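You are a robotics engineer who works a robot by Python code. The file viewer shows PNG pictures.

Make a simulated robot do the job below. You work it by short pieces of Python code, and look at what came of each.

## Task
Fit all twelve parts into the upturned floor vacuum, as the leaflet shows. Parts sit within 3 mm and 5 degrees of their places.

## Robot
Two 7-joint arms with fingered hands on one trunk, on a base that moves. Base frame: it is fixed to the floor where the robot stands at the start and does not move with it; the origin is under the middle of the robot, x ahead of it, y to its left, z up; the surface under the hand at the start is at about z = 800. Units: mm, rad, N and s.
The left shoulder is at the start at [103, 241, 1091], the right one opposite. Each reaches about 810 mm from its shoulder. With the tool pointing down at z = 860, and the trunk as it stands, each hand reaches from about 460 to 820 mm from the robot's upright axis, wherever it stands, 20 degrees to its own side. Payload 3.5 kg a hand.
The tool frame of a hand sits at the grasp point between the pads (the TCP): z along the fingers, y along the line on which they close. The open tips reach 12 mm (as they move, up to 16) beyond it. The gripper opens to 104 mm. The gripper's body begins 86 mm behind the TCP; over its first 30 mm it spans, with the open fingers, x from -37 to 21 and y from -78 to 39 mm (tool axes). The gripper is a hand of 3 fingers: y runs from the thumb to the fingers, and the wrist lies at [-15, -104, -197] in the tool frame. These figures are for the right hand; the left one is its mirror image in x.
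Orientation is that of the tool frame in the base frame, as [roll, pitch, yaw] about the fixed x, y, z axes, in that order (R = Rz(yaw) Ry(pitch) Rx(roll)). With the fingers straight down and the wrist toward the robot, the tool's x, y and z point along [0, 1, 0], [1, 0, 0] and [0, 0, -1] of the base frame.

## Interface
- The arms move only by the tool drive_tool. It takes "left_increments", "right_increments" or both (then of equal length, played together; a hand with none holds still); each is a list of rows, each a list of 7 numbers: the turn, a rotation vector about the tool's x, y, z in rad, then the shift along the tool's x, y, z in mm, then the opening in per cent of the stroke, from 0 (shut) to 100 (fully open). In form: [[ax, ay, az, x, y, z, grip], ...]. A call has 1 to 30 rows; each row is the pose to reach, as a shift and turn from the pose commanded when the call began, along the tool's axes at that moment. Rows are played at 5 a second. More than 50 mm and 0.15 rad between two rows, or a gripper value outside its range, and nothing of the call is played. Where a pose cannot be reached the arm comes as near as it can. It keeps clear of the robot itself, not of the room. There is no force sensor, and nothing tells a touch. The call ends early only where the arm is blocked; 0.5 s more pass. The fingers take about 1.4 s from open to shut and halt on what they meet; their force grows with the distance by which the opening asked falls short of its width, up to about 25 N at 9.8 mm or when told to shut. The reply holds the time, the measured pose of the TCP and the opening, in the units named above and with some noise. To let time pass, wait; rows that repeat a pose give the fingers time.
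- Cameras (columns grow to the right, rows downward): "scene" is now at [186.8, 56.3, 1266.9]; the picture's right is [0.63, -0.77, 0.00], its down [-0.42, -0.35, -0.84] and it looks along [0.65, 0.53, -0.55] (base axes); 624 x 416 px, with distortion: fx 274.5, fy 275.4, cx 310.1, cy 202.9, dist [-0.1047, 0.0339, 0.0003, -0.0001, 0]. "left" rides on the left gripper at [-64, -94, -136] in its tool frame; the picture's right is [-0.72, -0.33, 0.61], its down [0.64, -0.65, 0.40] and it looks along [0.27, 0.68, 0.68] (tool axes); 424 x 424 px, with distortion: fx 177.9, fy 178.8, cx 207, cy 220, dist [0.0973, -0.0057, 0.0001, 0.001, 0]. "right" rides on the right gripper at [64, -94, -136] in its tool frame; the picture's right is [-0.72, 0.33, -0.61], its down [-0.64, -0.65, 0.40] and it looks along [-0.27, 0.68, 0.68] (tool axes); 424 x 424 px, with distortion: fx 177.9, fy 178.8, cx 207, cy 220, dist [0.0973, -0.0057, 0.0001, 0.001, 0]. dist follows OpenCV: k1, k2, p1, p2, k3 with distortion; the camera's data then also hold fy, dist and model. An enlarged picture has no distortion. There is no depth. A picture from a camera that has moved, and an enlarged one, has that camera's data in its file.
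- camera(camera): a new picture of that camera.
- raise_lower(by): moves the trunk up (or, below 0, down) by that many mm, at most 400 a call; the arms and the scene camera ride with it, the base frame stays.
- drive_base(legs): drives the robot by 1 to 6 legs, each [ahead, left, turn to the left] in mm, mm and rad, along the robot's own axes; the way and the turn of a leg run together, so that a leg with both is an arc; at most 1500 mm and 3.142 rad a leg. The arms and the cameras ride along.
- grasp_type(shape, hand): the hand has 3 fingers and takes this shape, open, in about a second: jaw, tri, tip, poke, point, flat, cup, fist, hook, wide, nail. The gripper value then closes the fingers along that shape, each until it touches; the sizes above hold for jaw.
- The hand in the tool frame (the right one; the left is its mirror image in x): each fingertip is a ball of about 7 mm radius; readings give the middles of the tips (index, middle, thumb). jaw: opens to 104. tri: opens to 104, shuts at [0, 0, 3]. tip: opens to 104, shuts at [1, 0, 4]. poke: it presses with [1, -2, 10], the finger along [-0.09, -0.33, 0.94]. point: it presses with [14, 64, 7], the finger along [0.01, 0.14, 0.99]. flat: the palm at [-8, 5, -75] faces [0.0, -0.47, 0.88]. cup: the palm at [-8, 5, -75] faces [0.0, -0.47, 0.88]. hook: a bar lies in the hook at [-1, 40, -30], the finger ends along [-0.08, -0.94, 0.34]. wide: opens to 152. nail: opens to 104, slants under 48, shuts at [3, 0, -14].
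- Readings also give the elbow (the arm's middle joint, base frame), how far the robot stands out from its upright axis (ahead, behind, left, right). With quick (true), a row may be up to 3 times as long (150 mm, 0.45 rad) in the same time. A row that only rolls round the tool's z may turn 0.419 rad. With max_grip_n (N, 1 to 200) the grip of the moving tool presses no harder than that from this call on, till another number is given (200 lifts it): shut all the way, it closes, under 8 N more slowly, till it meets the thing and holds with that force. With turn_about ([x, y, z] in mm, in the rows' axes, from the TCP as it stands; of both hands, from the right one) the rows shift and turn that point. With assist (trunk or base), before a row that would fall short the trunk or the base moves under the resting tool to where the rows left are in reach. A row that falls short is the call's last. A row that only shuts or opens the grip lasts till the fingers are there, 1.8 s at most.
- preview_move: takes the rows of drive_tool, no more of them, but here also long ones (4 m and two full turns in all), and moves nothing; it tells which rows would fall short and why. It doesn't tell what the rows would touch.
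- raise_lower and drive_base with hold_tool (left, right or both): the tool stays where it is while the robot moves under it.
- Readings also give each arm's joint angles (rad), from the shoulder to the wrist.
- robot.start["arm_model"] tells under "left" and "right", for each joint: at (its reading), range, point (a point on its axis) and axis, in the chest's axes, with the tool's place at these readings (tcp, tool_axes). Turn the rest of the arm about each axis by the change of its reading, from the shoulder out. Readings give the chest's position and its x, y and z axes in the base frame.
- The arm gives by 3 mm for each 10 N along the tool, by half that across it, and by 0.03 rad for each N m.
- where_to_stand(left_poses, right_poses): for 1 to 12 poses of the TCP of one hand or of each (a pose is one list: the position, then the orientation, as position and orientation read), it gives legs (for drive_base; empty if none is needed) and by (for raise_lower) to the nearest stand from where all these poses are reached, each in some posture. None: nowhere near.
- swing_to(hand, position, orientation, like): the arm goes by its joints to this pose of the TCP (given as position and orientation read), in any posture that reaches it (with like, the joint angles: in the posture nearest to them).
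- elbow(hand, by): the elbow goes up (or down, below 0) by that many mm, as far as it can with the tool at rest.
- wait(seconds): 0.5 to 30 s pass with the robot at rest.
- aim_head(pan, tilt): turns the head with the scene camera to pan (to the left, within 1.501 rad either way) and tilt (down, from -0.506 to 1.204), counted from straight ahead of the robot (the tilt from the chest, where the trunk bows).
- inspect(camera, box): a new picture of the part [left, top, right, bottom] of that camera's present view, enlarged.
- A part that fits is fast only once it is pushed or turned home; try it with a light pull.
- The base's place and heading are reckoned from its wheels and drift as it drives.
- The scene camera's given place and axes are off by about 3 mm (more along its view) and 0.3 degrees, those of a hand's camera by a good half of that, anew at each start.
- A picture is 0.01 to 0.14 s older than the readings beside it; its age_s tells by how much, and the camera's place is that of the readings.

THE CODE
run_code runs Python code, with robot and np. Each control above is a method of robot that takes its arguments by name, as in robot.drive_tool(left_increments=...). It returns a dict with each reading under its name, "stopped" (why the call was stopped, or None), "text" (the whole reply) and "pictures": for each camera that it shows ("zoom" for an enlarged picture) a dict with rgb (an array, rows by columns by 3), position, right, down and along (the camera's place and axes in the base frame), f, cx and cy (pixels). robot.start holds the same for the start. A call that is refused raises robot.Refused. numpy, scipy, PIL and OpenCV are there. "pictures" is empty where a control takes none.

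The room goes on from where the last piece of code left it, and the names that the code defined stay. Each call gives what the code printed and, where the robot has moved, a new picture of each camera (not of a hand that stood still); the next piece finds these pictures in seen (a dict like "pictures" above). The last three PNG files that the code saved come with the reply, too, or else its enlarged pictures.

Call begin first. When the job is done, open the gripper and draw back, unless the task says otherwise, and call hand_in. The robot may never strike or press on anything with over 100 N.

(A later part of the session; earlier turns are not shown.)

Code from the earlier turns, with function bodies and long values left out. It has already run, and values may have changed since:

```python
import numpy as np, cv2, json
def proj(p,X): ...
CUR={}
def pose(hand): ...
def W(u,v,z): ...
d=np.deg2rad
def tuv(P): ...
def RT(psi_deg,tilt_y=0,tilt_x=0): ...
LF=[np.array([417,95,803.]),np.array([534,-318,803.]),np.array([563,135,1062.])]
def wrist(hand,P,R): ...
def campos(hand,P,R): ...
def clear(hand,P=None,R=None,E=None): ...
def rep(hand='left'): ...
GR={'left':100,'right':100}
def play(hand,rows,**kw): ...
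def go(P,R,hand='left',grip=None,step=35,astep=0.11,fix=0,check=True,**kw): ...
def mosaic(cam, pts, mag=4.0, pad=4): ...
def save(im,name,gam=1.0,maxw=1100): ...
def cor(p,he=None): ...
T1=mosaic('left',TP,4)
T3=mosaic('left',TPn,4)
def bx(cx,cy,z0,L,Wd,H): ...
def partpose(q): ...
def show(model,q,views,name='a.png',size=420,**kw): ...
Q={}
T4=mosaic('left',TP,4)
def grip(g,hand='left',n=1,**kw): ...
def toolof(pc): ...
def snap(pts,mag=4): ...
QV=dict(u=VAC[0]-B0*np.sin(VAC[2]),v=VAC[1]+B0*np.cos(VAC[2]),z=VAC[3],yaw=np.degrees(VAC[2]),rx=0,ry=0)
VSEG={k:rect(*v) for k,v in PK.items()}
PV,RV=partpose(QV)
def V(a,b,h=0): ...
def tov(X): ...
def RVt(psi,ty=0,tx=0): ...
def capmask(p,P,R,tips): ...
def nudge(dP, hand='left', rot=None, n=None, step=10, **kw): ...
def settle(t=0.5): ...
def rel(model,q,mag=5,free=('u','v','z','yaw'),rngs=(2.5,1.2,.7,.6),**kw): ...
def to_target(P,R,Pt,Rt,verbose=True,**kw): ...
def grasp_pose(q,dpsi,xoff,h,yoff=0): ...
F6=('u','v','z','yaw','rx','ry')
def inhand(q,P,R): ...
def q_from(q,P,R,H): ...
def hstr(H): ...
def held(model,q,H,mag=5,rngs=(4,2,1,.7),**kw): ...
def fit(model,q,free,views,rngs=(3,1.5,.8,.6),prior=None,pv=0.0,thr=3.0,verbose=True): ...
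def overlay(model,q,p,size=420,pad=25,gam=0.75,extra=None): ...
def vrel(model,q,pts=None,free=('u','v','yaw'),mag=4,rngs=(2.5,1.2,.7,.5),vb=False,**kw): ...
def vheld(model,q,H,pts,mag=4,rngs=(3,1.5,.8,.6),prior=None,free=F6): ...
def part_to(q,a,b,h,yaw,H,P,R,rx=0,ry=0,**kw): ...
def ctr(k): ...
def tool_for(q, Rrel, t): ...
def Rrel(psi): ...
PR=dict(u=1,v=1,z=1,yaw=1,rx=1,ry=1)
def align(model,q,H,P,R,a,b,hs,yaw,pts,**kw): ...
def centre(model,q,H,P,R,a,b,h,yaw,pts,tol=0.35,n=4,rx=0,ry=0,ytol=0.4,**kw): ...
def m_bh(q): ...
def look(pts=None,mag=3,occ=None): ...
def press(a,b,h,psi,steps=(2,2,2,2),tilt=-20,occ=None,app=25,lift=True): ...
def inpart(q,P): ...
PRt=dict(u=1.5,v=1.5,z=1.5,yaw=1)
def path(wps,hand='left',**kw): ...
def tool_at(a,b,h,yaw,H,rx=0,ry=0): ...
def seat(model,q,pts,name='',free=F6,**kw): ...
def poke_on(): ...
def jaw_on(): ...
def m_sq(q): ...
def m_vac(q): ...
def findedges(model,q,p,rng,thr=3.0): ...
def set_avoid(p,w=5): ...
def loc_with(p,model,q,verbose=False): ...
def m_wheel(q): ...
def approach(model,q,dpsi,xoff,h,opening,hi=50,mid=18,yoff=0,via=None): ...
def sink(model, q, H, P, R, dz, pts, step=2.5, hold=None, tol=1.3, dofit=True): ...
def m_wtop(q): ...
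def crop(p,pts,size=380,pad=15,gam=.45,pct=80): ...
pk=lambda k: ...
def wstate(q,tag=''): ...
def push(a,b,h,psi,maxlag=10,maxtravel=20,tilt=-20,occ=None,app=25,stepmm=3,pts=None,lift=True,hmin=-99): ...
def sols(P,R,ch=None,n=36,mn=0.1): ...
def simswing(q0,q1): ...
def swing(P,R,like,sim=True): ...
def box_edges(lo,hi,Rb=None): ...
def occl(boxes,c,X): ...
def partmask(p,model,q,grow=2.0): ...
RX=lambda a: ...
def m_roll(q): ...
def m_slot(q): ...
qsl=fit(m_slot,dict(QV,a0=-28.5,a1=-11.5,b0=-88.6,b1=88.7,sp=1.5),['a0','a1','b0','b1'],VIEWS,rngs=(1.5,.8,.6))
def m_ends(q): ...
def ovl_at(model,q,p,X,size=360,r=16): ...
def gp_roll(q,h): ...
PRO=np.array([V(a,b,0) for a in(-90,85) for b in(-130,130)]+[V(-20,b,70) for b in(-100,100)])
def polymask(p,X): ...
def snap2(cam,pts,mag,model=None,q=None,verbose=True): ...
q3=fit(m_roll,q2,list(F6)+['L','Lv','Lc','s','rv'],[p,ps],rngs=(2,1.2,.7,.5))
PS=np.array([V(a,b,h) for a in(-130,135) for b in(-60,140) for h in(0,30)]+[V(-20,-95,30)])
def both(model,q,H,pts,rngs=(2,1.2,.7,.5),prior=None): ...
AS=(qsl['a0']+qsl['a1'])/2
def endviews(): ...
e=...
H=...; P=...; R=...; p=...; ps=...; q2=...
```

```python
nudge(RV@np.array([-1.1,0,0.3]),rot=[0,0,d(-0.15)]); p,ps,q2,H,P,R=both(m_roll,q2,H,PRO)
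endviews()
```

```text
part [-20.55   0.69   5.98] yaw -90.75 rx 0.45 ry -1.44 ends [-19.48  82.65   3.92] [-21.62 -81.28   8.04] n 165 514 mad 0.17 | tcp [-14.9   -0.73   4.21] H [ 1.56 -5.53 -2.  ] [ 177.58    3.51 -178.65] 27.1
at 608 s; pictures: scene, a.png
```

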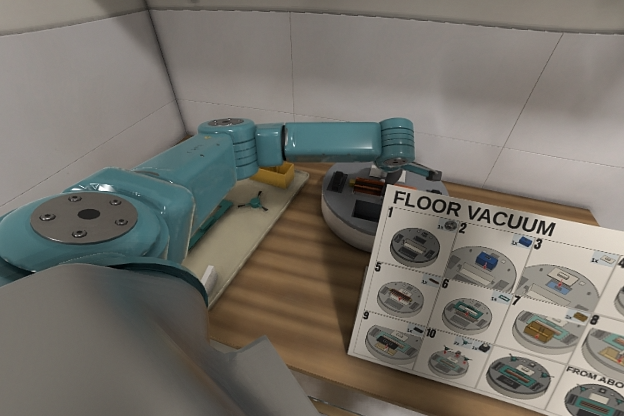

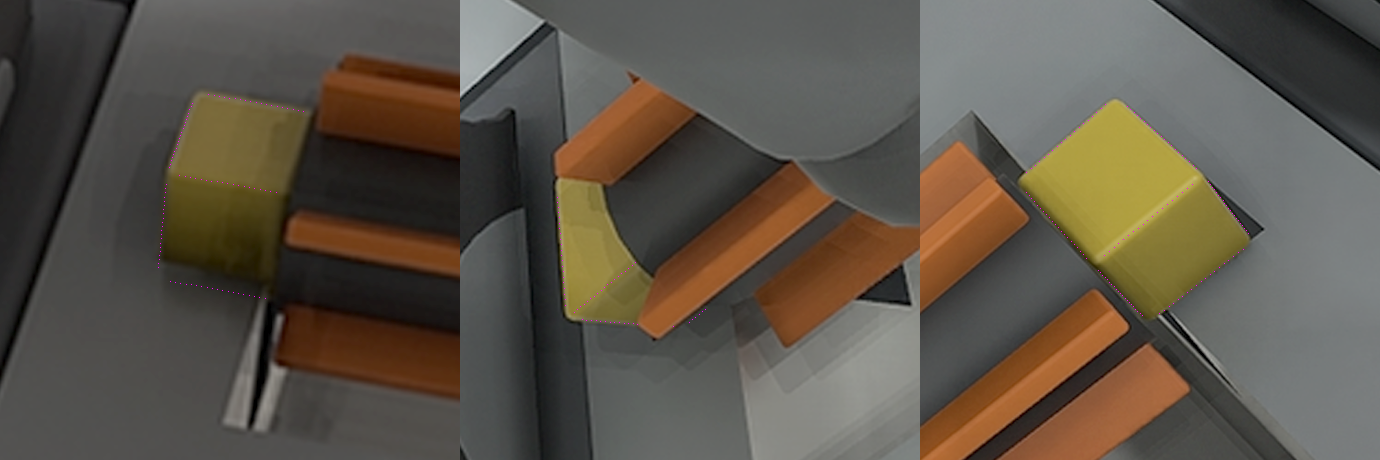

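```python
nudge([0,0,-1.5],n=2)
for i in range(3):
    nudge(RV@np.array([0.3,0,0]),rot=[0,0,d(0.22)],n=2); p,ps,q2,H,P,R=both(m_roll,q2,H,PRO)
    Pp,Rp=partpose(q2); er=tov(Pp+Rp[:,0]*82)
    if er[2]<6.5 or er[0]>-19.6: break
endviews()
```

```text
part [-20.24  -0.75   4.94] yaw -89.82 rx 0.90 ry -0.34 ends [-20.51  81.24   4.45] [-19.98 -82.75   5.42] n 168 504 mad 0.18 | tcp [-14.33  -1.68   2.97] H [ 1.07 -5.79 -2.24] [ 177.85    2.4  -179.56] 27.6
at 610 s; pictures: scene, a.png
```

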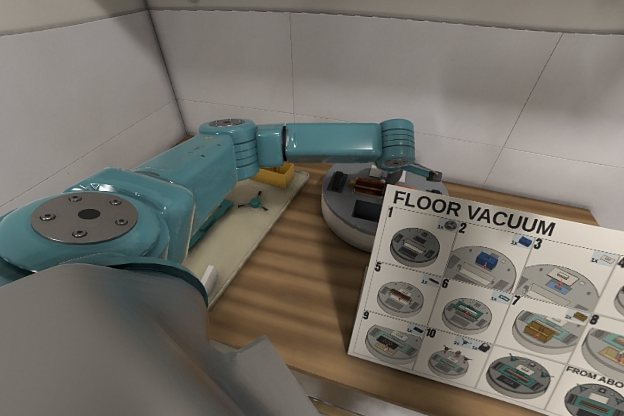

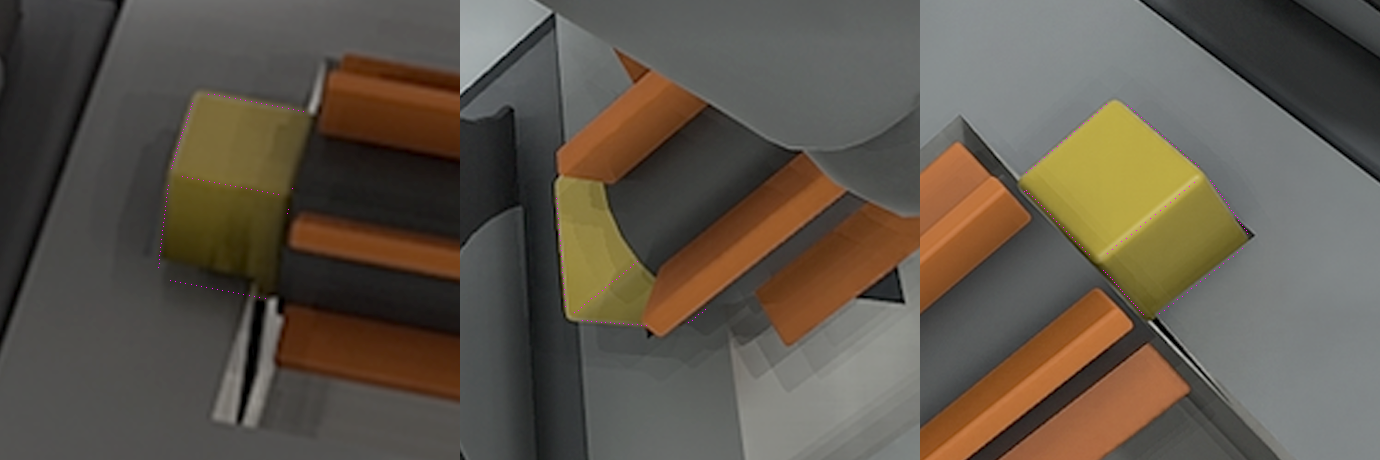

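```python
nudge([0,0,-2.5],n=2); p,ps,q2,H,P,R=both(m_roll,q2,H,PRO); print(CUR['left_fingertips'])
da=AS-tov(P)[0]; Rm=pose('left')[1]
rows=[[0,0,0]+list(map(float,Rm.T@(RV@np.array([da*f,0,0]))))+[g] for f,g in[(0.4,0.0),(1,33.0),(1,37.0),(1,37.0)]]
GR['left']=37; play('left',rows); settle(); print(CUR['left_opening'],CUR['left_fingertips'])
p,P,R=look(PRO,4,occ=(m_roll,q2)); print(tov(P),[tov(P+R@np.array(t)) for t in CUR['left_fingertips']])
show(m_roll,q2,[p],size=700,pad=30)
```

```text
part [-20.24  -0.78   4.56] yaw -89.75 rx 1.45 ry -0.19 ends [-20.6   81.22   4.28] [-19.88 -82.78   4.83] n 161 509 mad 0.20 | tcp [-14.26  -1.71   2.61] H [ 1.08 -5.84 -2.26] [ 178.13    2.27 -179.59] 27.6
[[-5.7, 15.7, 4.0], [11.5, 16.8, 4.1], [0.4, -28.5, 3.0]]
38.6 [[-6.0, 19.7, 3.7], [11.2, 19.8, 3.5], [-1.1, -28.1, 3.5]]
[-17.    -0.92   2.43] [array([ 2.97, -6.48, -0.46]), array([ 2.76, 10.7 ,  0.32]), array([-44.19,  -1.73,  -2.09])]
at 615 s; pictures: scene, left, a.png
```

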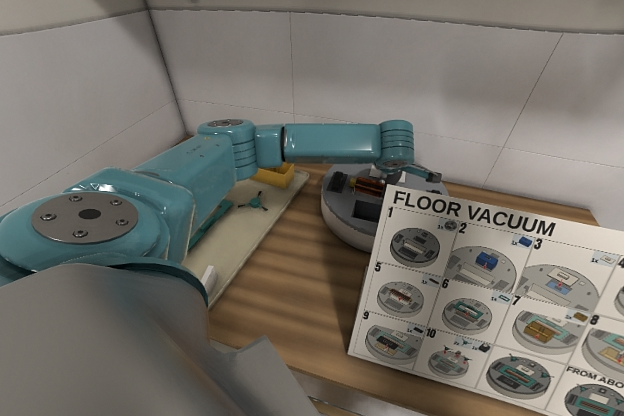

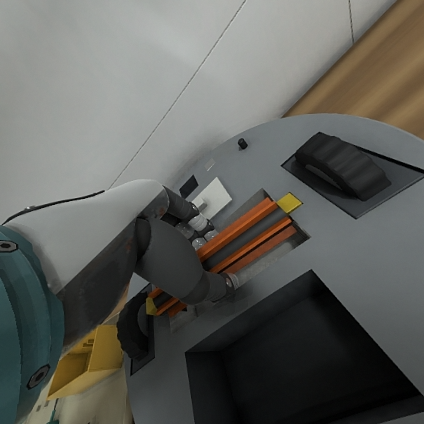

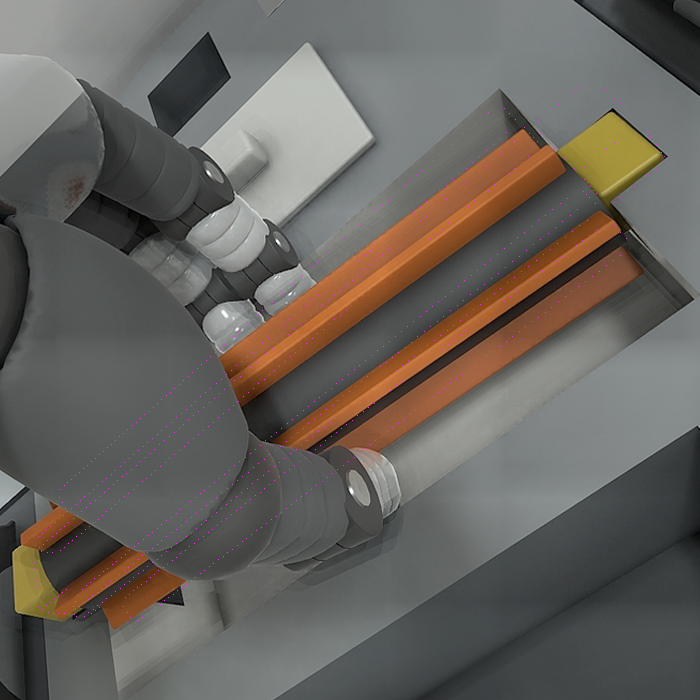

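```python
Rm=pose('left')[1]
rows=[[0,0,0]+list(map(float,Rm.T@(RV@np.array([a_,0,z]))))+[g] for a_,z,g in[(1,0,41.),(1.5,1.5,41.),(1.5,3,43.),(1.5,5,46.),(1.5,8,50.),(1.5,14,52.),(1.5,24,52.),(1.5,40,52.)]]
GR['left']=52; play('left',rows)
go(V(0,30,80),RVt(-15)); settle(); p=snap(PRO,4); 
qq=dict(q2,z=QV['z']-1,ry=3.3); P,R=loc_with(p,m_roll,qq)
ps=snap2('scene',PS,6,m_roll,qq,False)
def m_rollv(q):
    m=m_roll(q); return m
q3=fit(m_roll,qq,F6,[p,ps],rngs=(4,3,2,1.2,.7),prior=dict(u=.5,v=.5,yaw=.3,rx=2)); Pp,Rp=partpose(q3); print('ends',tov(Pp-Rp[:,0]*82),tov(Pp+Rp[:,0]*82))
show(m_roll,q3,[p,ps],size=680,pad=30)
```

```text
u=798.01(0.12) v=-21.18(0.49) z=876.65(0.36) yaw=-89.45(0.14) rx=-3.35(0.36) ry=0.25(0.37) | n 186 mad 0.08 
ends [-22.09  81.38   3.99] [-21.9  -82.62   3.27]
at 618 s; pictures: scene, left, a.png
```

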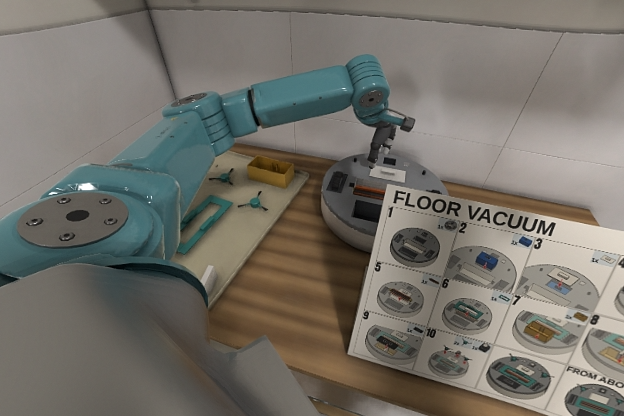

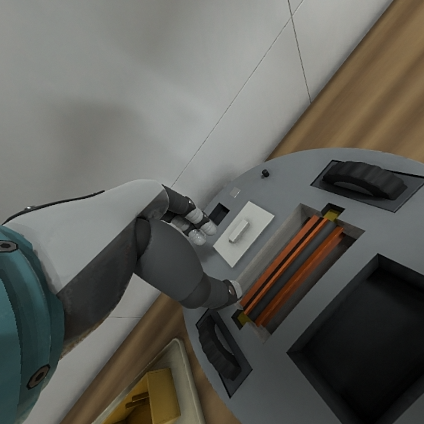

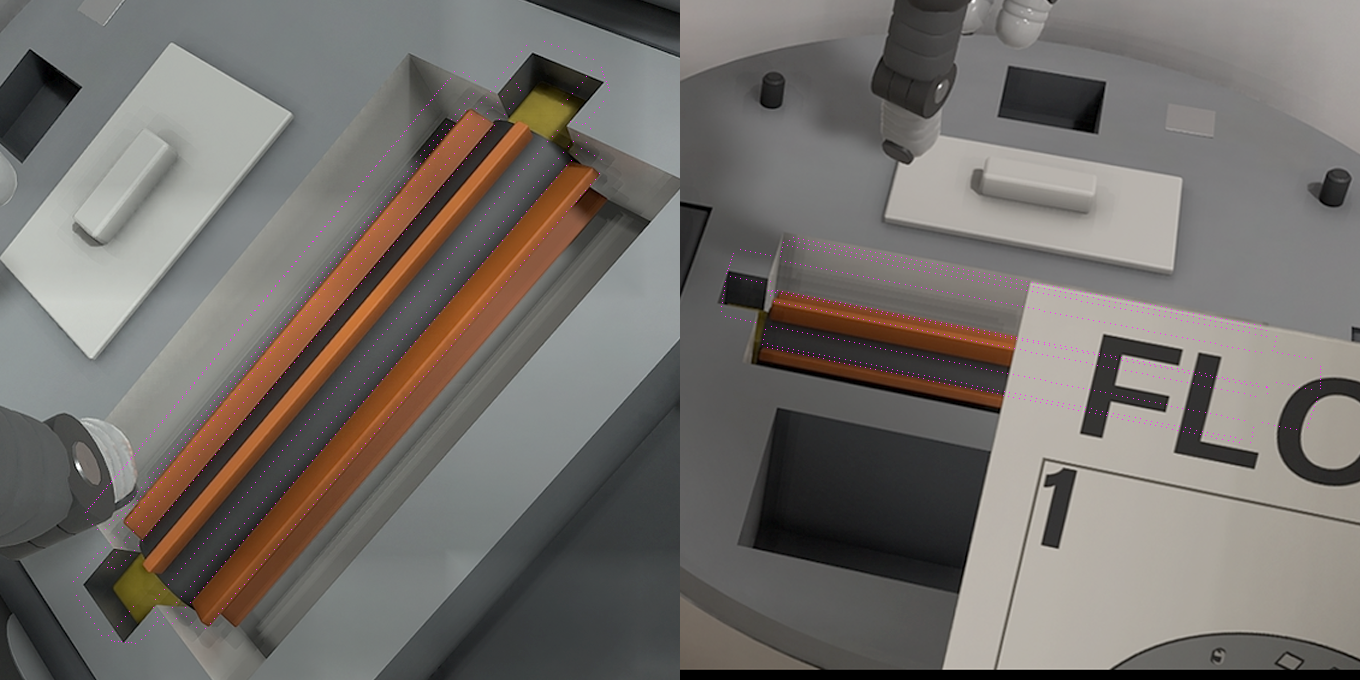

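```python
qq=dict(q2,u=tuv(V(AS,0))[0],v=tuv(V(AS,0))[1],z=QV['z']-19.7,yaw=QV['yaw']-90,rx=0,ry=0)
q3=fit(m_roll,qq,F6,[p],rngs=(2,1.2,.7),prior=dict(u=.5,v=.5,yaw=.3,rx=2,ry=.5)); Pp,Rp=partpose(q3); print('ends',tov(Pp-Rp[:,0]*82),tov(Pp+Rp[:,0]*82))
i1=overlay(m_roll,q3,p,600,pad=30)
poke_on()
for b_ in(45,-45):
    pp=push(AS,b_,-1.5,-65,tilt=-22,maxlag=7,maxtravel=6,pts=PRO,stepmm=3,app=35); rep()
go(V(0,30,80),RVt(-15)); p,P,R=look(PRO,4)
q3=fit(m_roll,qq,F6,[p],rngs=(2,1.2,.7),prior=dict(u=.5,v=.5,yaw=.3,rx=2,ry=.5)); Pp,Rp=partpose(q3); print('ends',tov(Pp-Rp[:,0]*82),tov(Pp+Rp[:,0]*82))
save(np.hstack([i1,overlay(m_roll,q3,p,600,pad=30)]),'a.png',maxw=1200)
```

```text
u=799.70(0.08) v=-20.33(0.13) z=853.04(0.23) yaw=-89.56(0.11) rx=-0.74(0.16) ry=-0.22(0.29) | n 480 mad 0.11 
ends [-20.23  82.22 -20.31] [-20.35 -81.78 -19.67]
over 3 sink 1.65 lag 1.35 tip [-18.46  42.64   4.1 ] finger [-2.5  0.1  2.8] n 348
over 6 sink 1.65 lag 4.35 tip [-17.72  42.83   4.08] finger [-2.2  1.   3.2] n 356
over 9 sink 2.16 lag 6.84 tip [-17.24  42.07   3.58] finger [-2.2  1.   3.2] n 349
over 12 sink 1.93 lag 10.07 tip [-17.2   42.75   3.82] finger [-2.2  1.   3.2] n 359
left uvz [801.6   25.89 915.1 ] psi -64.7 zaxis [0.16, -0.345, -0.925] open 0.3 elbow [ 532.  364. 1101.] q [1.04, 1.326, -1.023, 1.573, 2.026, -0.503, -0.724] leaf {'wrist': 259, 'cam': 183, 'hand': 239, 'forearm': 259} stop None
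over 3 sink 1.28 lag 1.72 tip [-20.15 -45.36   5.11] finger [-2.2  0.1  2.1] n 403
over 6 sink 1.49 lag 4.51 tip [-19.39 -45.86   4.65] finger [-2.   0.4  2.5] n 403
over 9 sink 2.06 lag 6.94 tip [-19.39 -45.99   3.52] finger [-2.4 -0.8  2.6] n 402
over 12 sink 2.29 lag 9.71 tip [-19.57 -45.3    3.14] finger [-2.4 -0.7  2.8] n 386
left uvz [801.35 -66.86 915.5 ] psi -64.5 zaxis [0.166, -0.339, -0.926] open 0.3 elbow [ 562.  312. 1083.] q [1.215, 1.115, -1.143, 1.553, 1.595, -0.494, -0.295] leaf {'wrist': 194, 'cam': 127, 'hand': 192, 'forearm': 193} stop None
u=799.63(0.08) v=-20.63(0.13) z=852.98(0.23) yaw=-89.58(0.11) rx=-0.75(0.16) ry=-0.24(0.29) | n 482 mad 0.11 
ends [-20.28  81.92 -20.38] [-20.45 -82.08 -19.7 ]
at 648 s; pictures: scene, left, a.png
```

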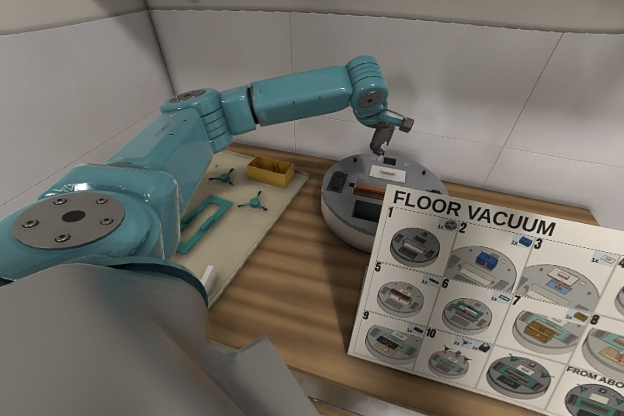

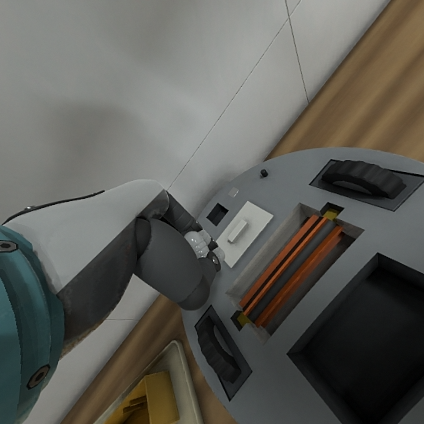

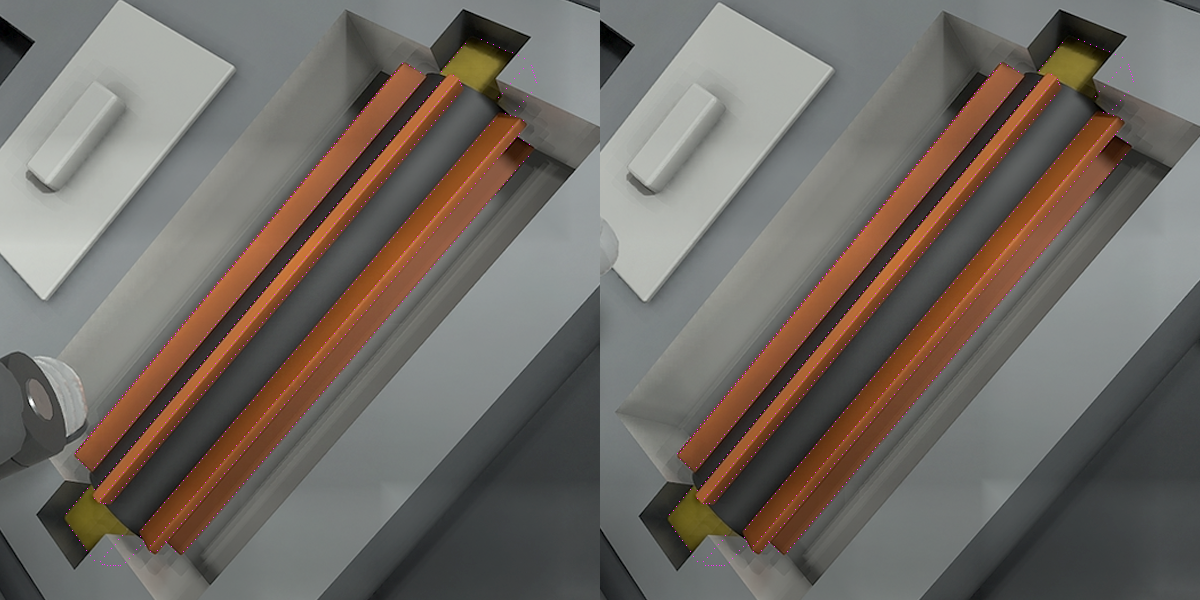

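```python
go(V(-20,80,120),RVt(-30)); jaw_on(); grip(100)
FP=np.array([W(u,v,z) for u in(500,720) for v in(350,470) for z in(804,825)])
go(W(700,380,950),RT(-50)); go(W(620,370,915),RT(-85,0,-15)); settle(); rep(); F1=snap(FP,5)
go(W(640,440,950),RT(-20)); settle(); rep(); F2=snap(FP,5)
def m_frame(q):
    a,b,Hh=q['wl']/2,q['ww']/2,q['H']
    return {'boxes':[bx(0,0,0,q['L'],q['W'],Hh)]+[bx(0,s*q['ty'],Hh,q['hl'],q['hw'],q['hh']) for s in(1,-1)]}
qf=dict(u=611,v=408.5,z=809.5,yaw=-6.5,L=189,W=78,H=3,wl=140,ww=40,ty=30,hl=46,hw=12,hh=9,bev=.7)
FV=[F1,F2,T1,T3,T4]
qf=fit(m_frame,qf,['u','v','z','yaw','L','W','H','ty','hl','hw','hh'],FV,rngs=(3,2,1.2,.8,.6),pv=.6,prior=dict(H=.3))
show(m_frame,qf,[F1,F2],size=720,pad=20)
```

```text
left uvz [618.43 370.88 920.9 ] psi -84.9 zaxis [0.022, -0.262, -0.965] open 97.5 elbow [ 352.  472. 1135.] q [1.813, 2.096, -1.81, 1.414, 2.485, -1.457, -1.712] leaf {'wrist': 540, 'cam': 505, 'hand': 399, 'forearm': 522} stop None
left uvz [640.37 439.34 948.8 ] psi -19.9 zaxis [-0.006, 0.001, -1.0] open 97.5 elbow [ 286.  463. 1236.] q [1.29, 2.365, -1.539, 1.822, 2.171, -0.632, -0.562] leaf {'wrist': 510, 'cam': 428, 'hand': 467, 'forearm': 510} stop None
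u=612.20(0.30) v=407.74(0.27) z=811.03(0.71) yaw=-6.46(0.02) L=187.21(0.42) W=77.56(0.18) H=2.80(0.22) ty=29.39(0.07) hl=43.44(0.16) hw=11.85(0.07) hh=8.71(0.19) | n 1614 mad 0.06 ('pv', [[-0.3, 0.7, -0.3], [0.4, 1.3, 0.6], [-0.1, -1.1, -0.8], [0.4, -0.3, -0.4], [-0.4, -0.6, 0.9]])
at 661 s; pictures: scene, left, a.png
```

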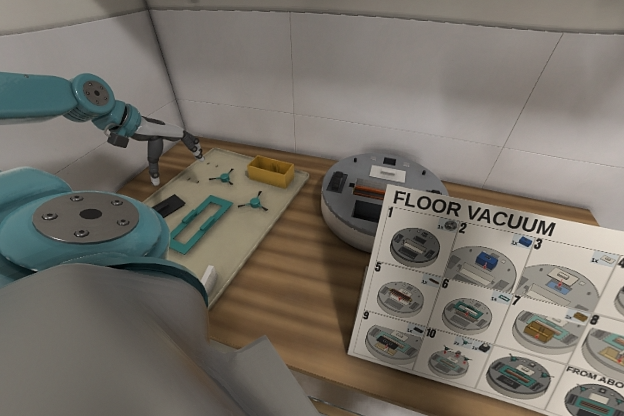

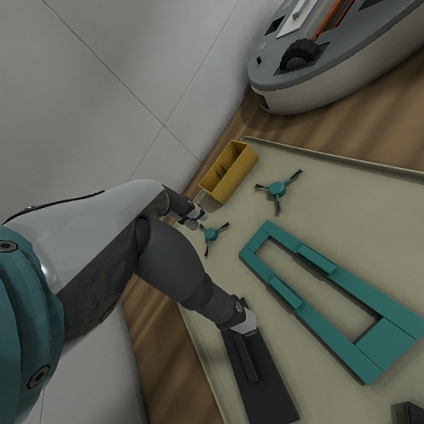

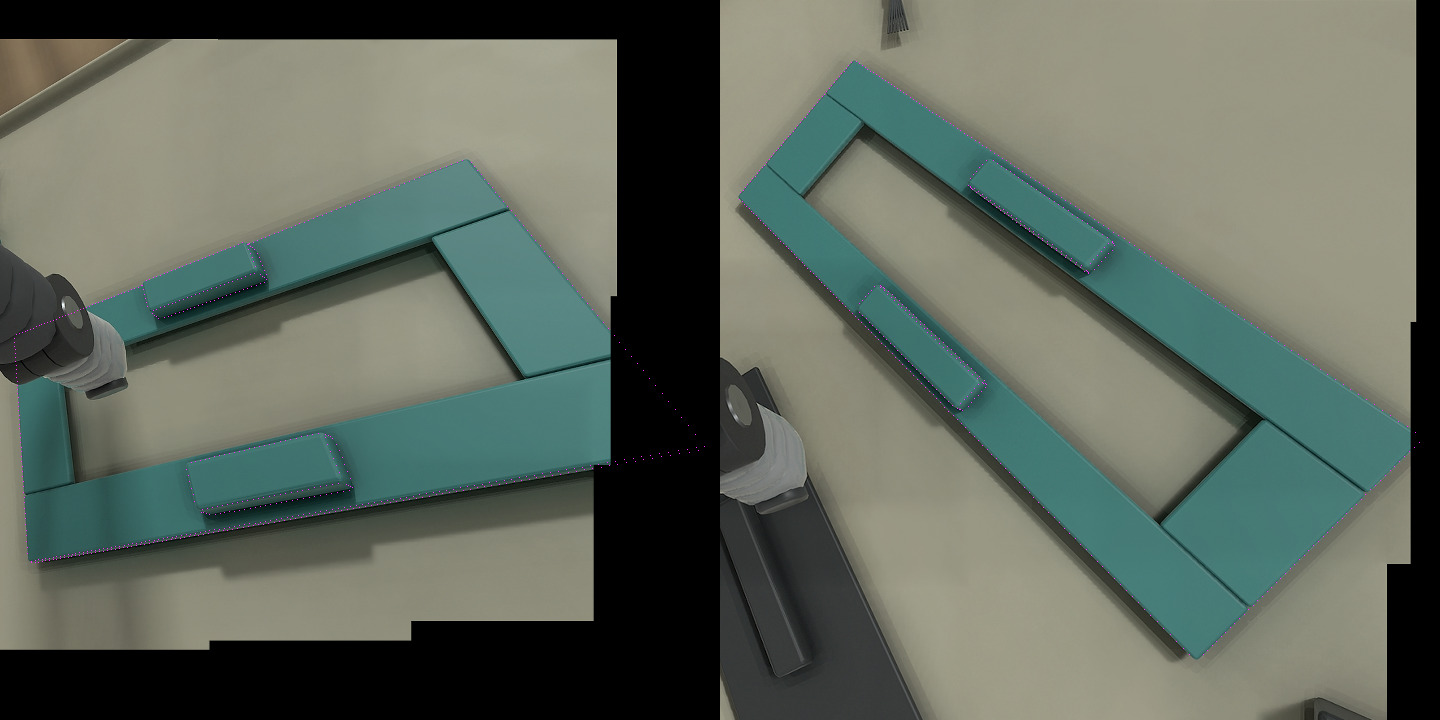

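```python
def m_frame(q):
    L,Wd,Hh=q['L'],q['W'],q['H']; bw=(Wd-q['ww'])/2; cw=(L-q['wl'])/2
    B=[bx(0,s*(Wd-bw)/2,0,L,bw,Hh) for s in(1,-1)]+[bx(s*(L-cw)/2,0,0,cw,q['ww']+4,Hh) for s in(1,-1)]
    return {'boxes':B+[bx(0,s*q['ty'],Hh,q['hl'],q['hw'],q['hh']) for s in(1,-1)]}
qf=fit(m_frame,dict(qf,chan=(-1,1,0),nchan=48,L=187.3,W=77.6),['u','v','z','yaw','wl','ww'],FV,rngs=(2,1.2,.8,.6),pv=.6); Q['frame']=qf
qf['chan']=(-1,1,0)
go(W(620,410,930),RT(-60))
p,q2,P,R=approach(m_frame,qf,-90,1.5,13.2,82,hi=50,mid=15)
show(m_frame,q2,[p],size=700,pad=20)
```

```text
u=612.21(0.27) v=407.44(0.27) z=810.68(0.28) yaw=-6.45(0.02) wl=143.77(0.08) ww=40.09(0.04) | n 2422 mad 0.07 ('pv', [[-0.3, 0.7, 0.1], [0.5, 1.1, 0.6], [0.1, -1.4, -0.8], [0.2, -0.4, -0.4], [-0.5, -0.0, 0.5]])
left uvz [610.41 408.4  874.2 ] psi -96.5 zaxis [-0.001, -0.0, -1.0] open 84.5 elbow [ 369.  468. 1150.] q [1.674, 2.021, -1.813, 1.393, 2.304, -1.433, -1.881] leaf {'wrist': 527, 'cam': 523, 'hand': 440, 'forearm': 511} stop None
u=611.90(0.05) v=406.92(0.08) z=810.00(0.18) yaw=-6.45(0.05) | n 402 mad 0.15 
move [  0.46  -1.98 -36.69] rot deg [-0.07 -0.08  0.  ]
u=611.65(0.04) v=406.48(0.07) z=810.05(0.10) yaw=-6.53(0.06) | n 392 mad 0.15 
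move [ -0.66   0.32 -13.38] rot deg [ 0.13 -0.1  -0.12]
u=612.69(0.05) v=407.25(0.07) z=810.51(0.09) yaw=-6.46(0.05) | n 384 mad 0.13 
tcp in part [-2.44 -0.86 12.97] dpsi -89.92 84.5 [[-6.8, 48.1, 3.8], [11.6, 49.7, 4.1], [0.4, -50.7, 2.7]]
left uvz [609.65 406.33 823.9 ] psi -96.5 zaxis [-0.003, -0.0, -1.0] open 84.5 elbow [ 388.  462. 1141.] q [1.714, 1.96, -2.016, 1.339, 2.361, -1.311, -1.988] leaf {'wrist': 527, 'cam': 522, 'hand': 446, 'forearm': 503} stop None
at 672 s; pictures: scene, left, a.png
```

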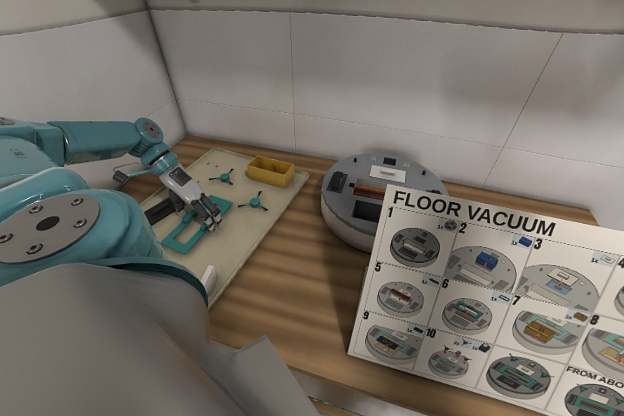

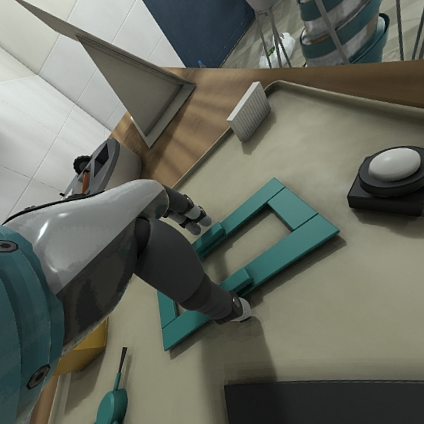

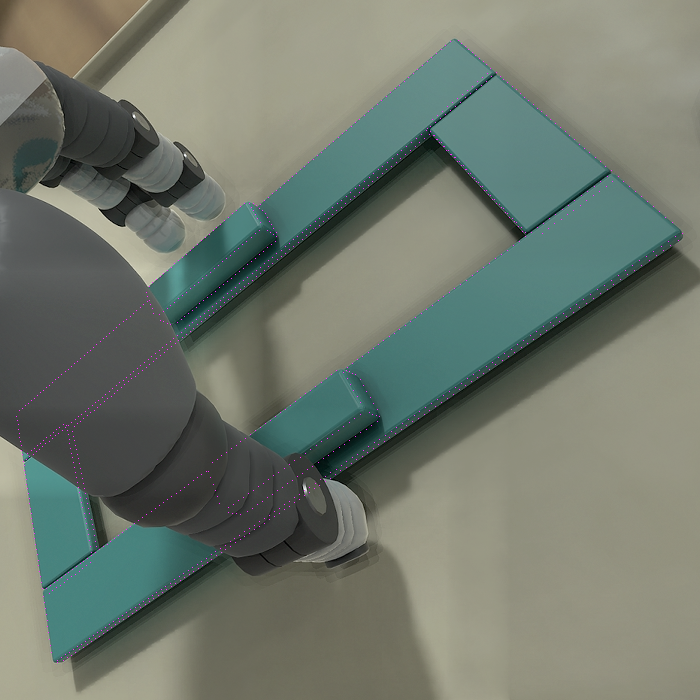

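```python
grip(0,max_grip_n=5); p,q2,P,R=rel(m_frame,q2,prior=PRt,rngs=(5,3,1.5,.7)); H=inhand(q2,P,R); print(hstr(H),CUR['left_opening'],CUR['left_fingertips'])
nudge([0,0,7],step=3); p,q2,H=held(m_frame,q2,H,rngs=(3,1.5,.7))
for s in(1,-1): nudge(W(15*s,0,0),step=8)
p,q2,H=held(m_frame,q2,H,rngs=(3,1.5,.7))
show(m_frame,q2,[p],size=600,pad=20)
```

```text
u=612.42(0.05) v=405.04(0.07) z=810.44(0.09) yaw=-6.19(0.05) | n 364 mad 0.14 
[ 2.47  1.24 13.25] [-179.85    0.04   -0.17] 68.0 [[-6.0, 42.4, 4.4], [11.1, 41.9, 3.9], [-1.1, -39.9, 3.6]]
u=612.28(0.06) v=404.61(0.11) z=817.09(0.15) yaw=-6.37(0.08) rx=0.11(0.17) ry=1.23(0.13) | n 364 mad 0.13 
in hand [ 2.4   1.12 13.26] [-179.79   -1.12   -0.1 ] 68.0 [[-6.0, 42.4, 4.4], [11.1, 41.9, 3.9], [-1.1, -39.9, 3.6]]
u=612.12(0.06) v=404.74(0.11) z=818.38(0.15) yaw=-6.31(0.08) rx=0.09(0.17) ry=1.28(0.13) | n 365 mad 0.13 
in hand [ 2.4   1.09 13.25] [-179.78   -1.21   -0.08] 68.0 [[-6.0, 42.4, 4.4], [11.1, 41.9, 3.9], [-1.1, -39.9, 3.6]]
at 677 s; pictures: scene, left, a.png
```

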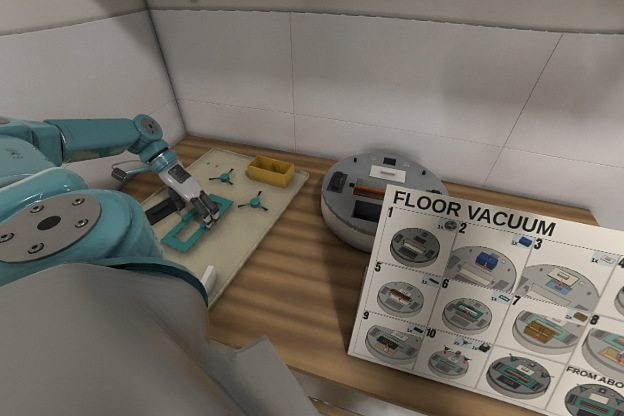

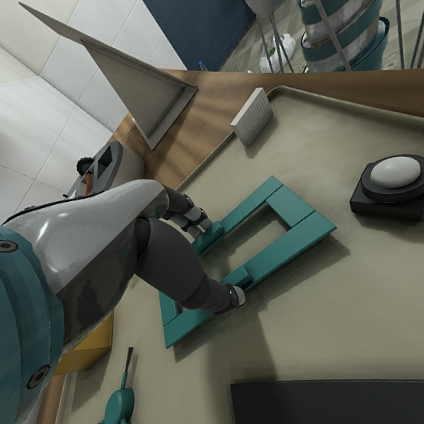

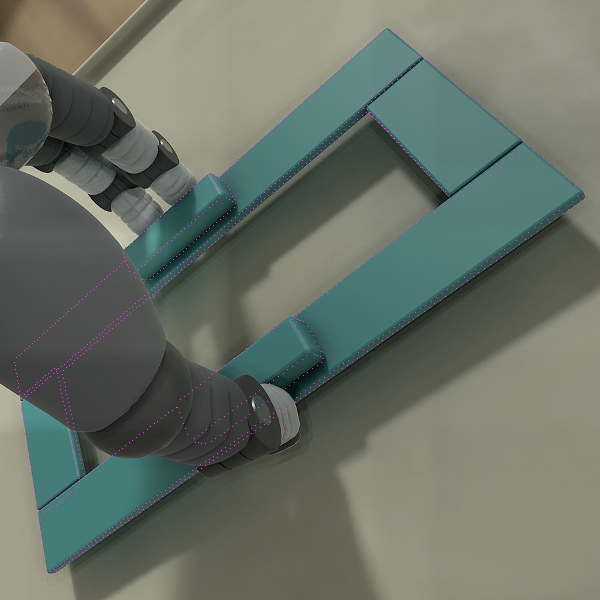

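```python
P0,R0=pose('left'); AR,BR=ctr('roll'); Pe,Re=tool_at(AR,BR,22,90,H); print(AR,BR,clear('left',Pe,Re))
path([(np.r_[P0[:2],940],R0,16),(W(740,220,945),RT(-50),22)]); rep()
path([(Pe+[0,0,35],Re,22),(Pe,Re,9)]); rep()
VSEG.pop('roll',None)
PF=np.array([V(a,b,0) for a in(-110,130) for b in(-140,130)]+[V(-20,b,35) for b in(-100,100)])
p,q2,H,P,R=vheld(m_frame,q2,H,PF,prior=PR,rngs=(2,1.2,.7,.5))
ps=snap2('scene',PS,6,m_frame,q2); q3=fit(m_frame,q2,F6,[p,ps],rngs=(2,1.2,.7,.5)); print(tov(partpose(q3)[0]),hstr(inhand(q3,P,R)))
save(np.hstack([overlay(m_frame,q2,p,640,pad=30,extra=(m_vac,QV)),overlay(m_frame,q2,ps,640,pad=30,extra=(m_vac,QV))]),'a.png',maxw=1300)
```

```text
-20.057726168044994 0.011714308857584399 {'wrist': 123, 'cam': 126, 'hand': 123}
left uvz [738.53 220.97 946.6 ] psi -49.8 zaxis [0.005, -0.008, -1.0] open 67.8 elbow [ 439.  442. 1170.] q [1.41, 1.808, -1.337, 1.81, 1.845, -0.841, -0.363] leaf {'wrist': 351, 'cam': 272, 'hand': 303, 'forearm': 351} stop None
left uvz [798.61 -22.67 905.4 ] psi 0.3 zaxis [0.001, 0.028, -1.0] open 67.7 elbow [ 589.  247. 1095.] q [1.456, 0.918, -1.312, 1.651, 0.766, -1.464, 1.318] leaf {'wrist': 122, 'cam': 126, 'hand': 122, 'forearm': 114} stop None
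part abh [-19.52   1.44  19.88] yaw 90.05 rx 0.41 ry -0.07 n 360 337 mad 0.08 | tcp [-20.28  -1.46  33.1 ] | H [ 2.54  0.75 13.3 ] [-179.57   -1.48   -0.11] open 67.7
u=814.70(0.45) v=-23.71(0.07) z=876.38(0.36) yaw=0.16(0.04) rx=-0.11(0.08) ry=-0.05(0.08) | n 177 mad 0.05 
u=800.60(0.08) v=-19.26(0.05) z=892.71(0.09) yaw=90.60(0.06) rx=0.32(0.10) ry=-0.34(0.08) | n 599 mad 0.13 
[-19.38   1.28  19.69] [ 2.37  0.88 13.48] [-179.66   -1.21   -0.19]
at 685 s; pictures: scene, left, a.png
```

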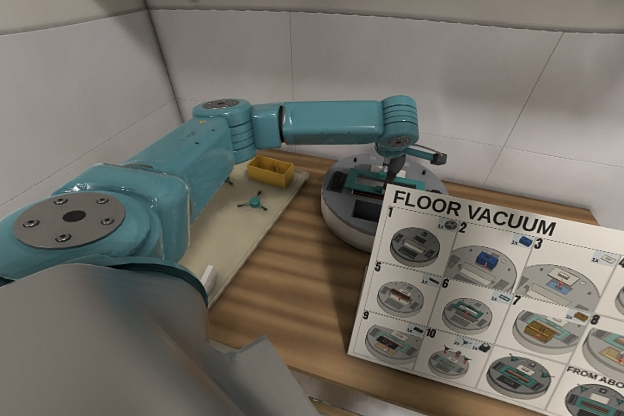

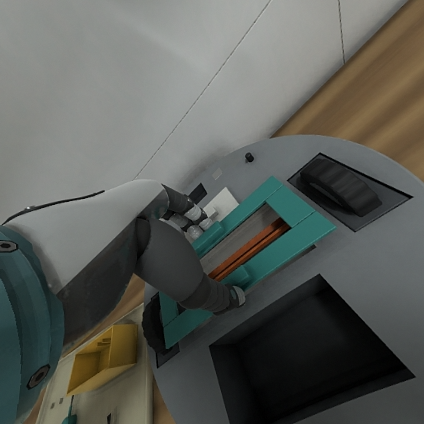

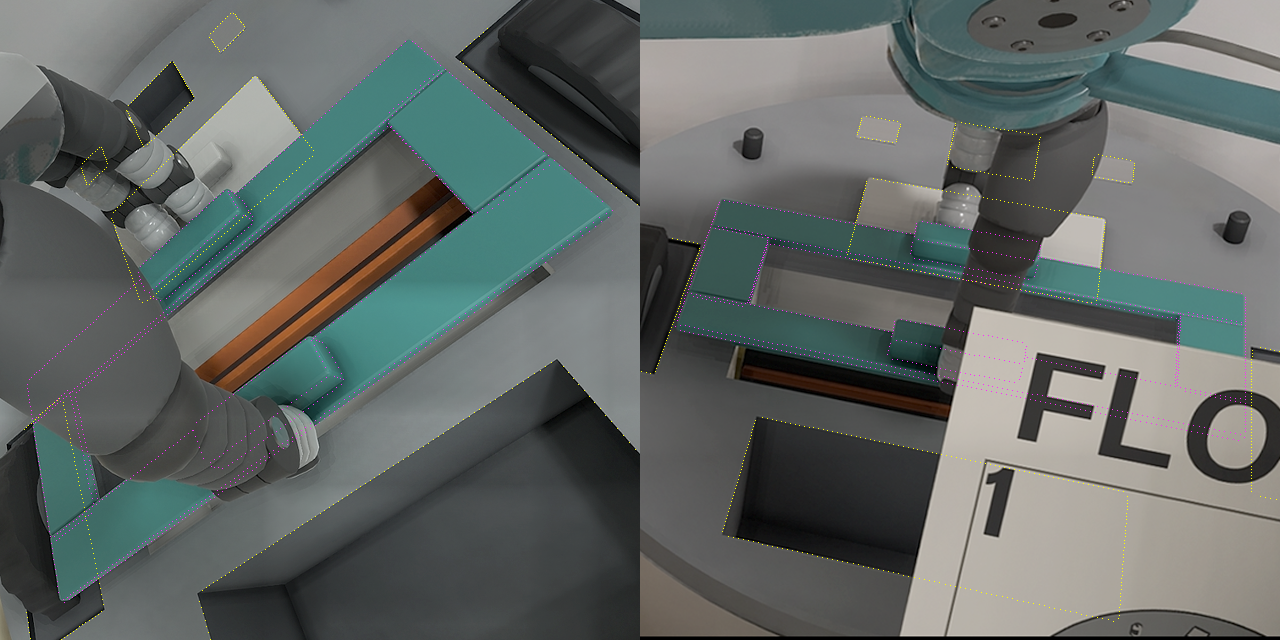

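```python
p,q2,H,P,R,ok=centre(m_frame,q2,H,P,R,AR,BR,8,90,PF,tol=0.45,ytol=0.25,n=5,rngs=(2,1.2,.7,.5))
print(ok)
if ok:
    nudge([0,0,-4.5],step=1.5); p,q2,H,P,R=vheld(m_frame,q2,H,PF,prior=PR,rngs=(2,1.2,.7,.5))
    if tov(partpose(q2)[0])[2]<4.6:
        nudge([0,0,-3.5],step=1.5); p,q2,H,P,R=vheld(m_frame,q2,H,PF,prior=PR,rngs=(2,1.2,.7,.5))
rep(); show(m_frame,q2,[p],size=640,pad=30)
```

```text
part abh [-19.28   0.25   9.65] yaw 90.07 rx -0.08 ry -0.28 n 343 337 mad 0.08 | tcp [-20.13  -2.67  22.82] | H [ 2.53  0.73 13.26] [-179.57   -1.41   -0.15] open 67.7
part abh [-20.18  -0.25   8.01] yaw 89.71 rx 0.20 ry 0.20 n 342 336 mad 0.09 | tcp [-20.97  -3.11  21.17] | H [ 2.56  0.7  13.23] [-179.5    -1.53   -0.1 ] open 67.7
part abh [-20.19  -0.04   8.06] yaw 90.19 rx -0.22 ry -0.03 n 344 335 mad 0.09 | tcp [-21.02  -2.96  21.14] | H [ 2.57  0.66 13.16] [-179.49   -1.48   -0.13] open 67.7
True
part abh [-20.62   0.79   3.72] yaw 90.03 rx -0.09 ry -1.29 n 344 340 mad 0.09 | tcp [-21.49  -2.22  16.81] | H [ 2.68  0.73 13.17] [-179.47   -0.15   -0.07] open 67.7
part abh [-20.24  -0.11   0.74] yaw 90.15 rx 0.06 ry 0.20 n 354 337 mad 0.07 | tcp [-21.17  -2.97  13.82] | H [ 2.53  0.81 13.15] [-179.38   -1.63   -0.17] open 67.7
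left uvz [798.03 -24.07 886.5 ] psi 0.4 zaxis [0.011, 0.024, -1.0] open 67.7 elbow [ 591.  244. 1087.] q [1.414, 0.911, -1.319, 1.648, 0.726, -1.431, 1.346] leaf {'wrist': 114, 'cam': 129, 'hand': 114, 'forearm': 107} stop None
at 693 s; pictures: scene, left, a.png
```

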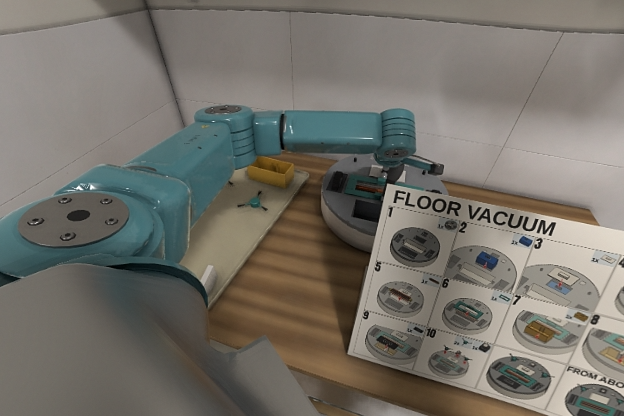

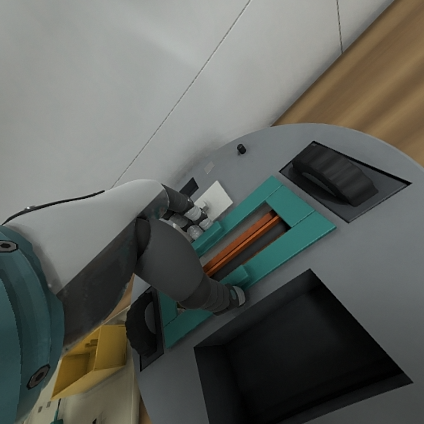

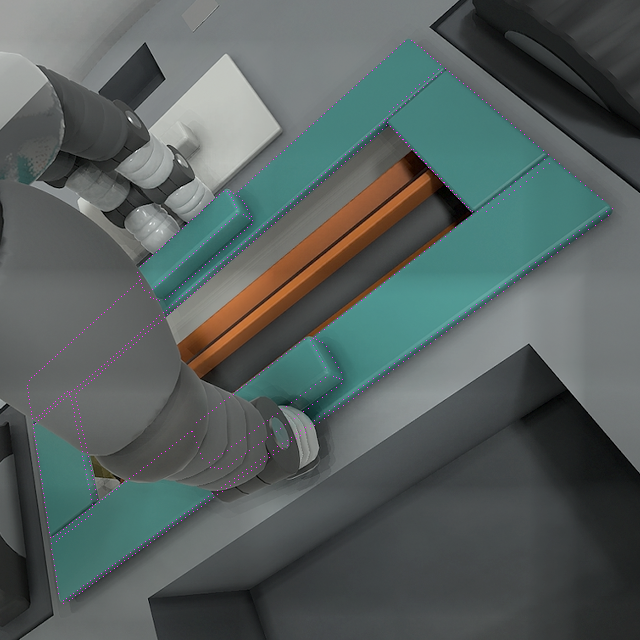

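```python
nudge([0,0,-0.8]); grip(73); nudge([0,0,30],step=8); grip(90); go(V(0,30,80),RVt(-15))
p,qfs=seat(m_frame,q2,PF,'before',rngs=(2,1.2,.7,.5))
poke_on()
for a_ in(AR+29.4,AR-29.4):
    pp=push(a_,0,11.5,-70,tilt=-22,maxlag=7.5,maxtravel=6,pts=PF,occ=(m_frame,qfs),stepmm=3,app=30); rep()
go(V(0,30,80),RVt(-15)); jaw_on(); grip(90)
p,qfs=seat(m_frame,qfs,PF,'after',rngs=(2,1.2,.7,.5))
show(m_frame,qfs,[p],size=640,pad=30)
```

```text
before seat abh [-20.43  -0.53   0.4 ] yaw 89.96 rx 0.12 ry 0.15 n 489 mad 0.11
over 3 sink -0.23 lag 3.23 tip [ 9.17 -0.86 19.27] finger [-2.2  0.9  2.8] n 199
over 6 sink 0.18 lag 5.82 tip [10.  -0.8 18.9] finger [-1.6  0.5  2.6] n 196
over 9 sink 0.10 lag 8.90 tip [ 9.84 -0.56 18.99] finger [-1.6  0.5  2.6] n 177
left uvz [830.74 -20.56 922.3 ] psi -69.8 zaxis [0.131, -0.348, -0.928] open 0.0 elbow [ 563.  313. 1081.] q [1.187, 1.121, -1.033, 1.34, 2.002, -0.677, -0.805] leaf {'wrist': 260, 'cam': 182, 'hand': 248, 'forearm': 251} stop None
over 3 sink -0.45 lag 3.45 tip [-49.4   -0.09  18.51] finger [-2.3 -0.5  3.3] n 349
over 6 sink -0.56 lag 6.56 tip [-48.8   -1.41  19.93] finger [-2.4  1.   2.5] n 341
over 9 sink -0.64 lag 9.64 tip [-48.4   -0.31  19.54] finger [-1.7 -1.2  2.1] n 344
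left uvz [771.32 -21.41 924.2 ] psi -69.6 zaxis [0.129, -0.35, -0.928] open 0.0 elbow [ 540.  353. 1100.] q [1.15, 1.283, -1.103, 1.667, 1.88, -0.518, -0.569] leaf {'wrist': 216, 'cam': 139, 'hand': 196, 'forearm': 216} stop None
after seat abh [-19.88   0.07   0.57] yaw 89.96 rx 0.11 ry 0.16 n 488 mad 0.10
at 727 s; pictures: scene, left, a.png
```

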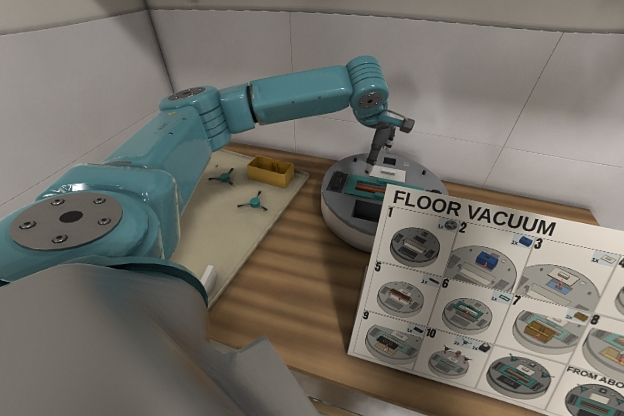

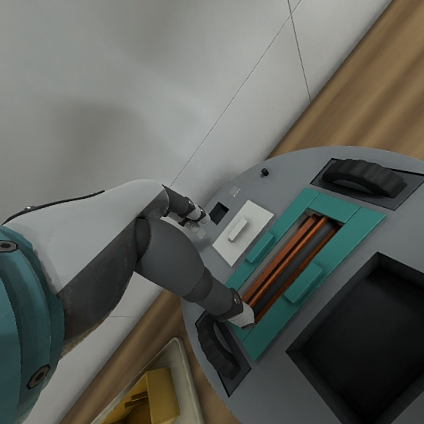

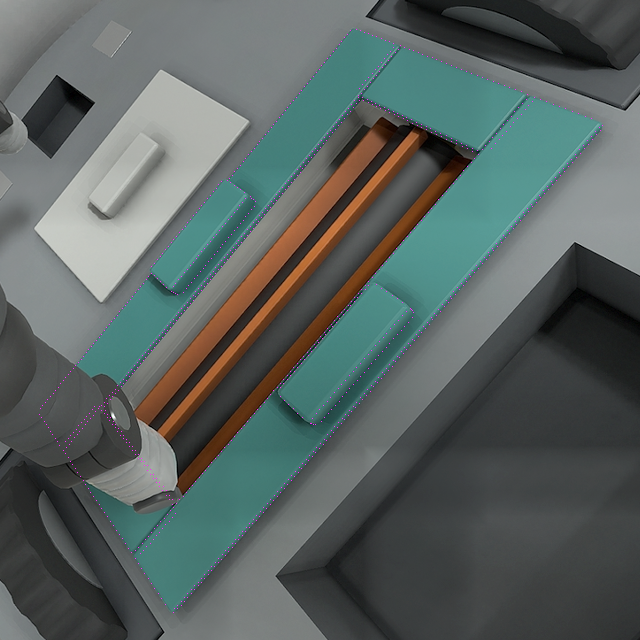

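```python
grip(75,max_grip_n=200)
Pt,Rt=grasp_pose(qfs,-90,1.5,35); go(Pt,Rt)
p,q2,P,R=vrel(m_frame,qfs,PF,free=None); Pt,Rt=grasp_pose(qfs,-90,1.5,13.6); to_target(P,R,Pt,Rt,step=5,verbose=False)
grip(0,max_grip_n=3); p,q2=seat(m_frame,qfs,PF,'pinched',rngs=(2,1.2,.7)); print(tov(toolof(p['pc'])[0]),CUR['left_opening'])
for i in range(2):
    nudge([0,0,2.5],step=1.3); p,q2=seat(m_frame,qfs,PF,'pulled',rngs=(4,2.5,1.2,.7)); print(tov(toolof(p['pc'])[0]),CUR['left_opening'])
    if q2['z']-qfs['z']>1: break
grip(76); nudge([0,0,35],step=8); grip(100)
go(V(-10,-10,45),RVt(-75,0,-30)); rep()
p2,q2=seat(m_frame,qfs,PF,'low',rngs=(2,1.2,.7))
q3=fit(m_frame,qfs,['u','v','z','L','W','H','hh'],[p,p2],rngs=(1.2,.7,.5)); print(q3['z']-QV['z'])
save(p2,'a.png',maxw=900)
```

```text
pinched seat abh [-20.33   0.26   1.05] yaw 89.86 rx 0.27 ry 0.34 n 363 mad 0.10
[-19.14   0.73  16.82] 66.4
pulled seat abh [-20.22   0.27   1.03] yaw 89.90 rx 0.29 ry 0.34 n 362 mad 0.10
[-18.99   0.76  17.88] 66.3
pulled seat abh [-20.22   0.28   1.03] yaw 89.90 rx 0.33 ry 0.36 n 387 mad 0.10
[-18.68   1.34  22.78] 56.4
left uvz [811.37 -32.27 919.9 ] psi -74.7 zaxis [0.137, -0.478, -0.868] open 99.0 elbow [ 556.  321. 1068.] q [1.068, 1.134, -0.974, 1.361, 2.295, -0.623, -1.124] leaf {'wrist': 258, 'cam': 184, 'hand': 240, 'forearm': 252} stop None
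low seat abh [-20.39  -0.07   1.32] yaw 90.09 rx 0.22 ry -0.01 n 386 mad 0.11
u=799.93(0.05) v=-20.45(0.05) z=873.35(0.08) L=186.99(0.16) W=77.42(0.09) H=3.57(0.08) hh=8.70(0.12) | n 773 mad 0.05 
0.3272115760248653
a.png scaled 0.946
at 742 s; pictures: scene, left, a.png
```

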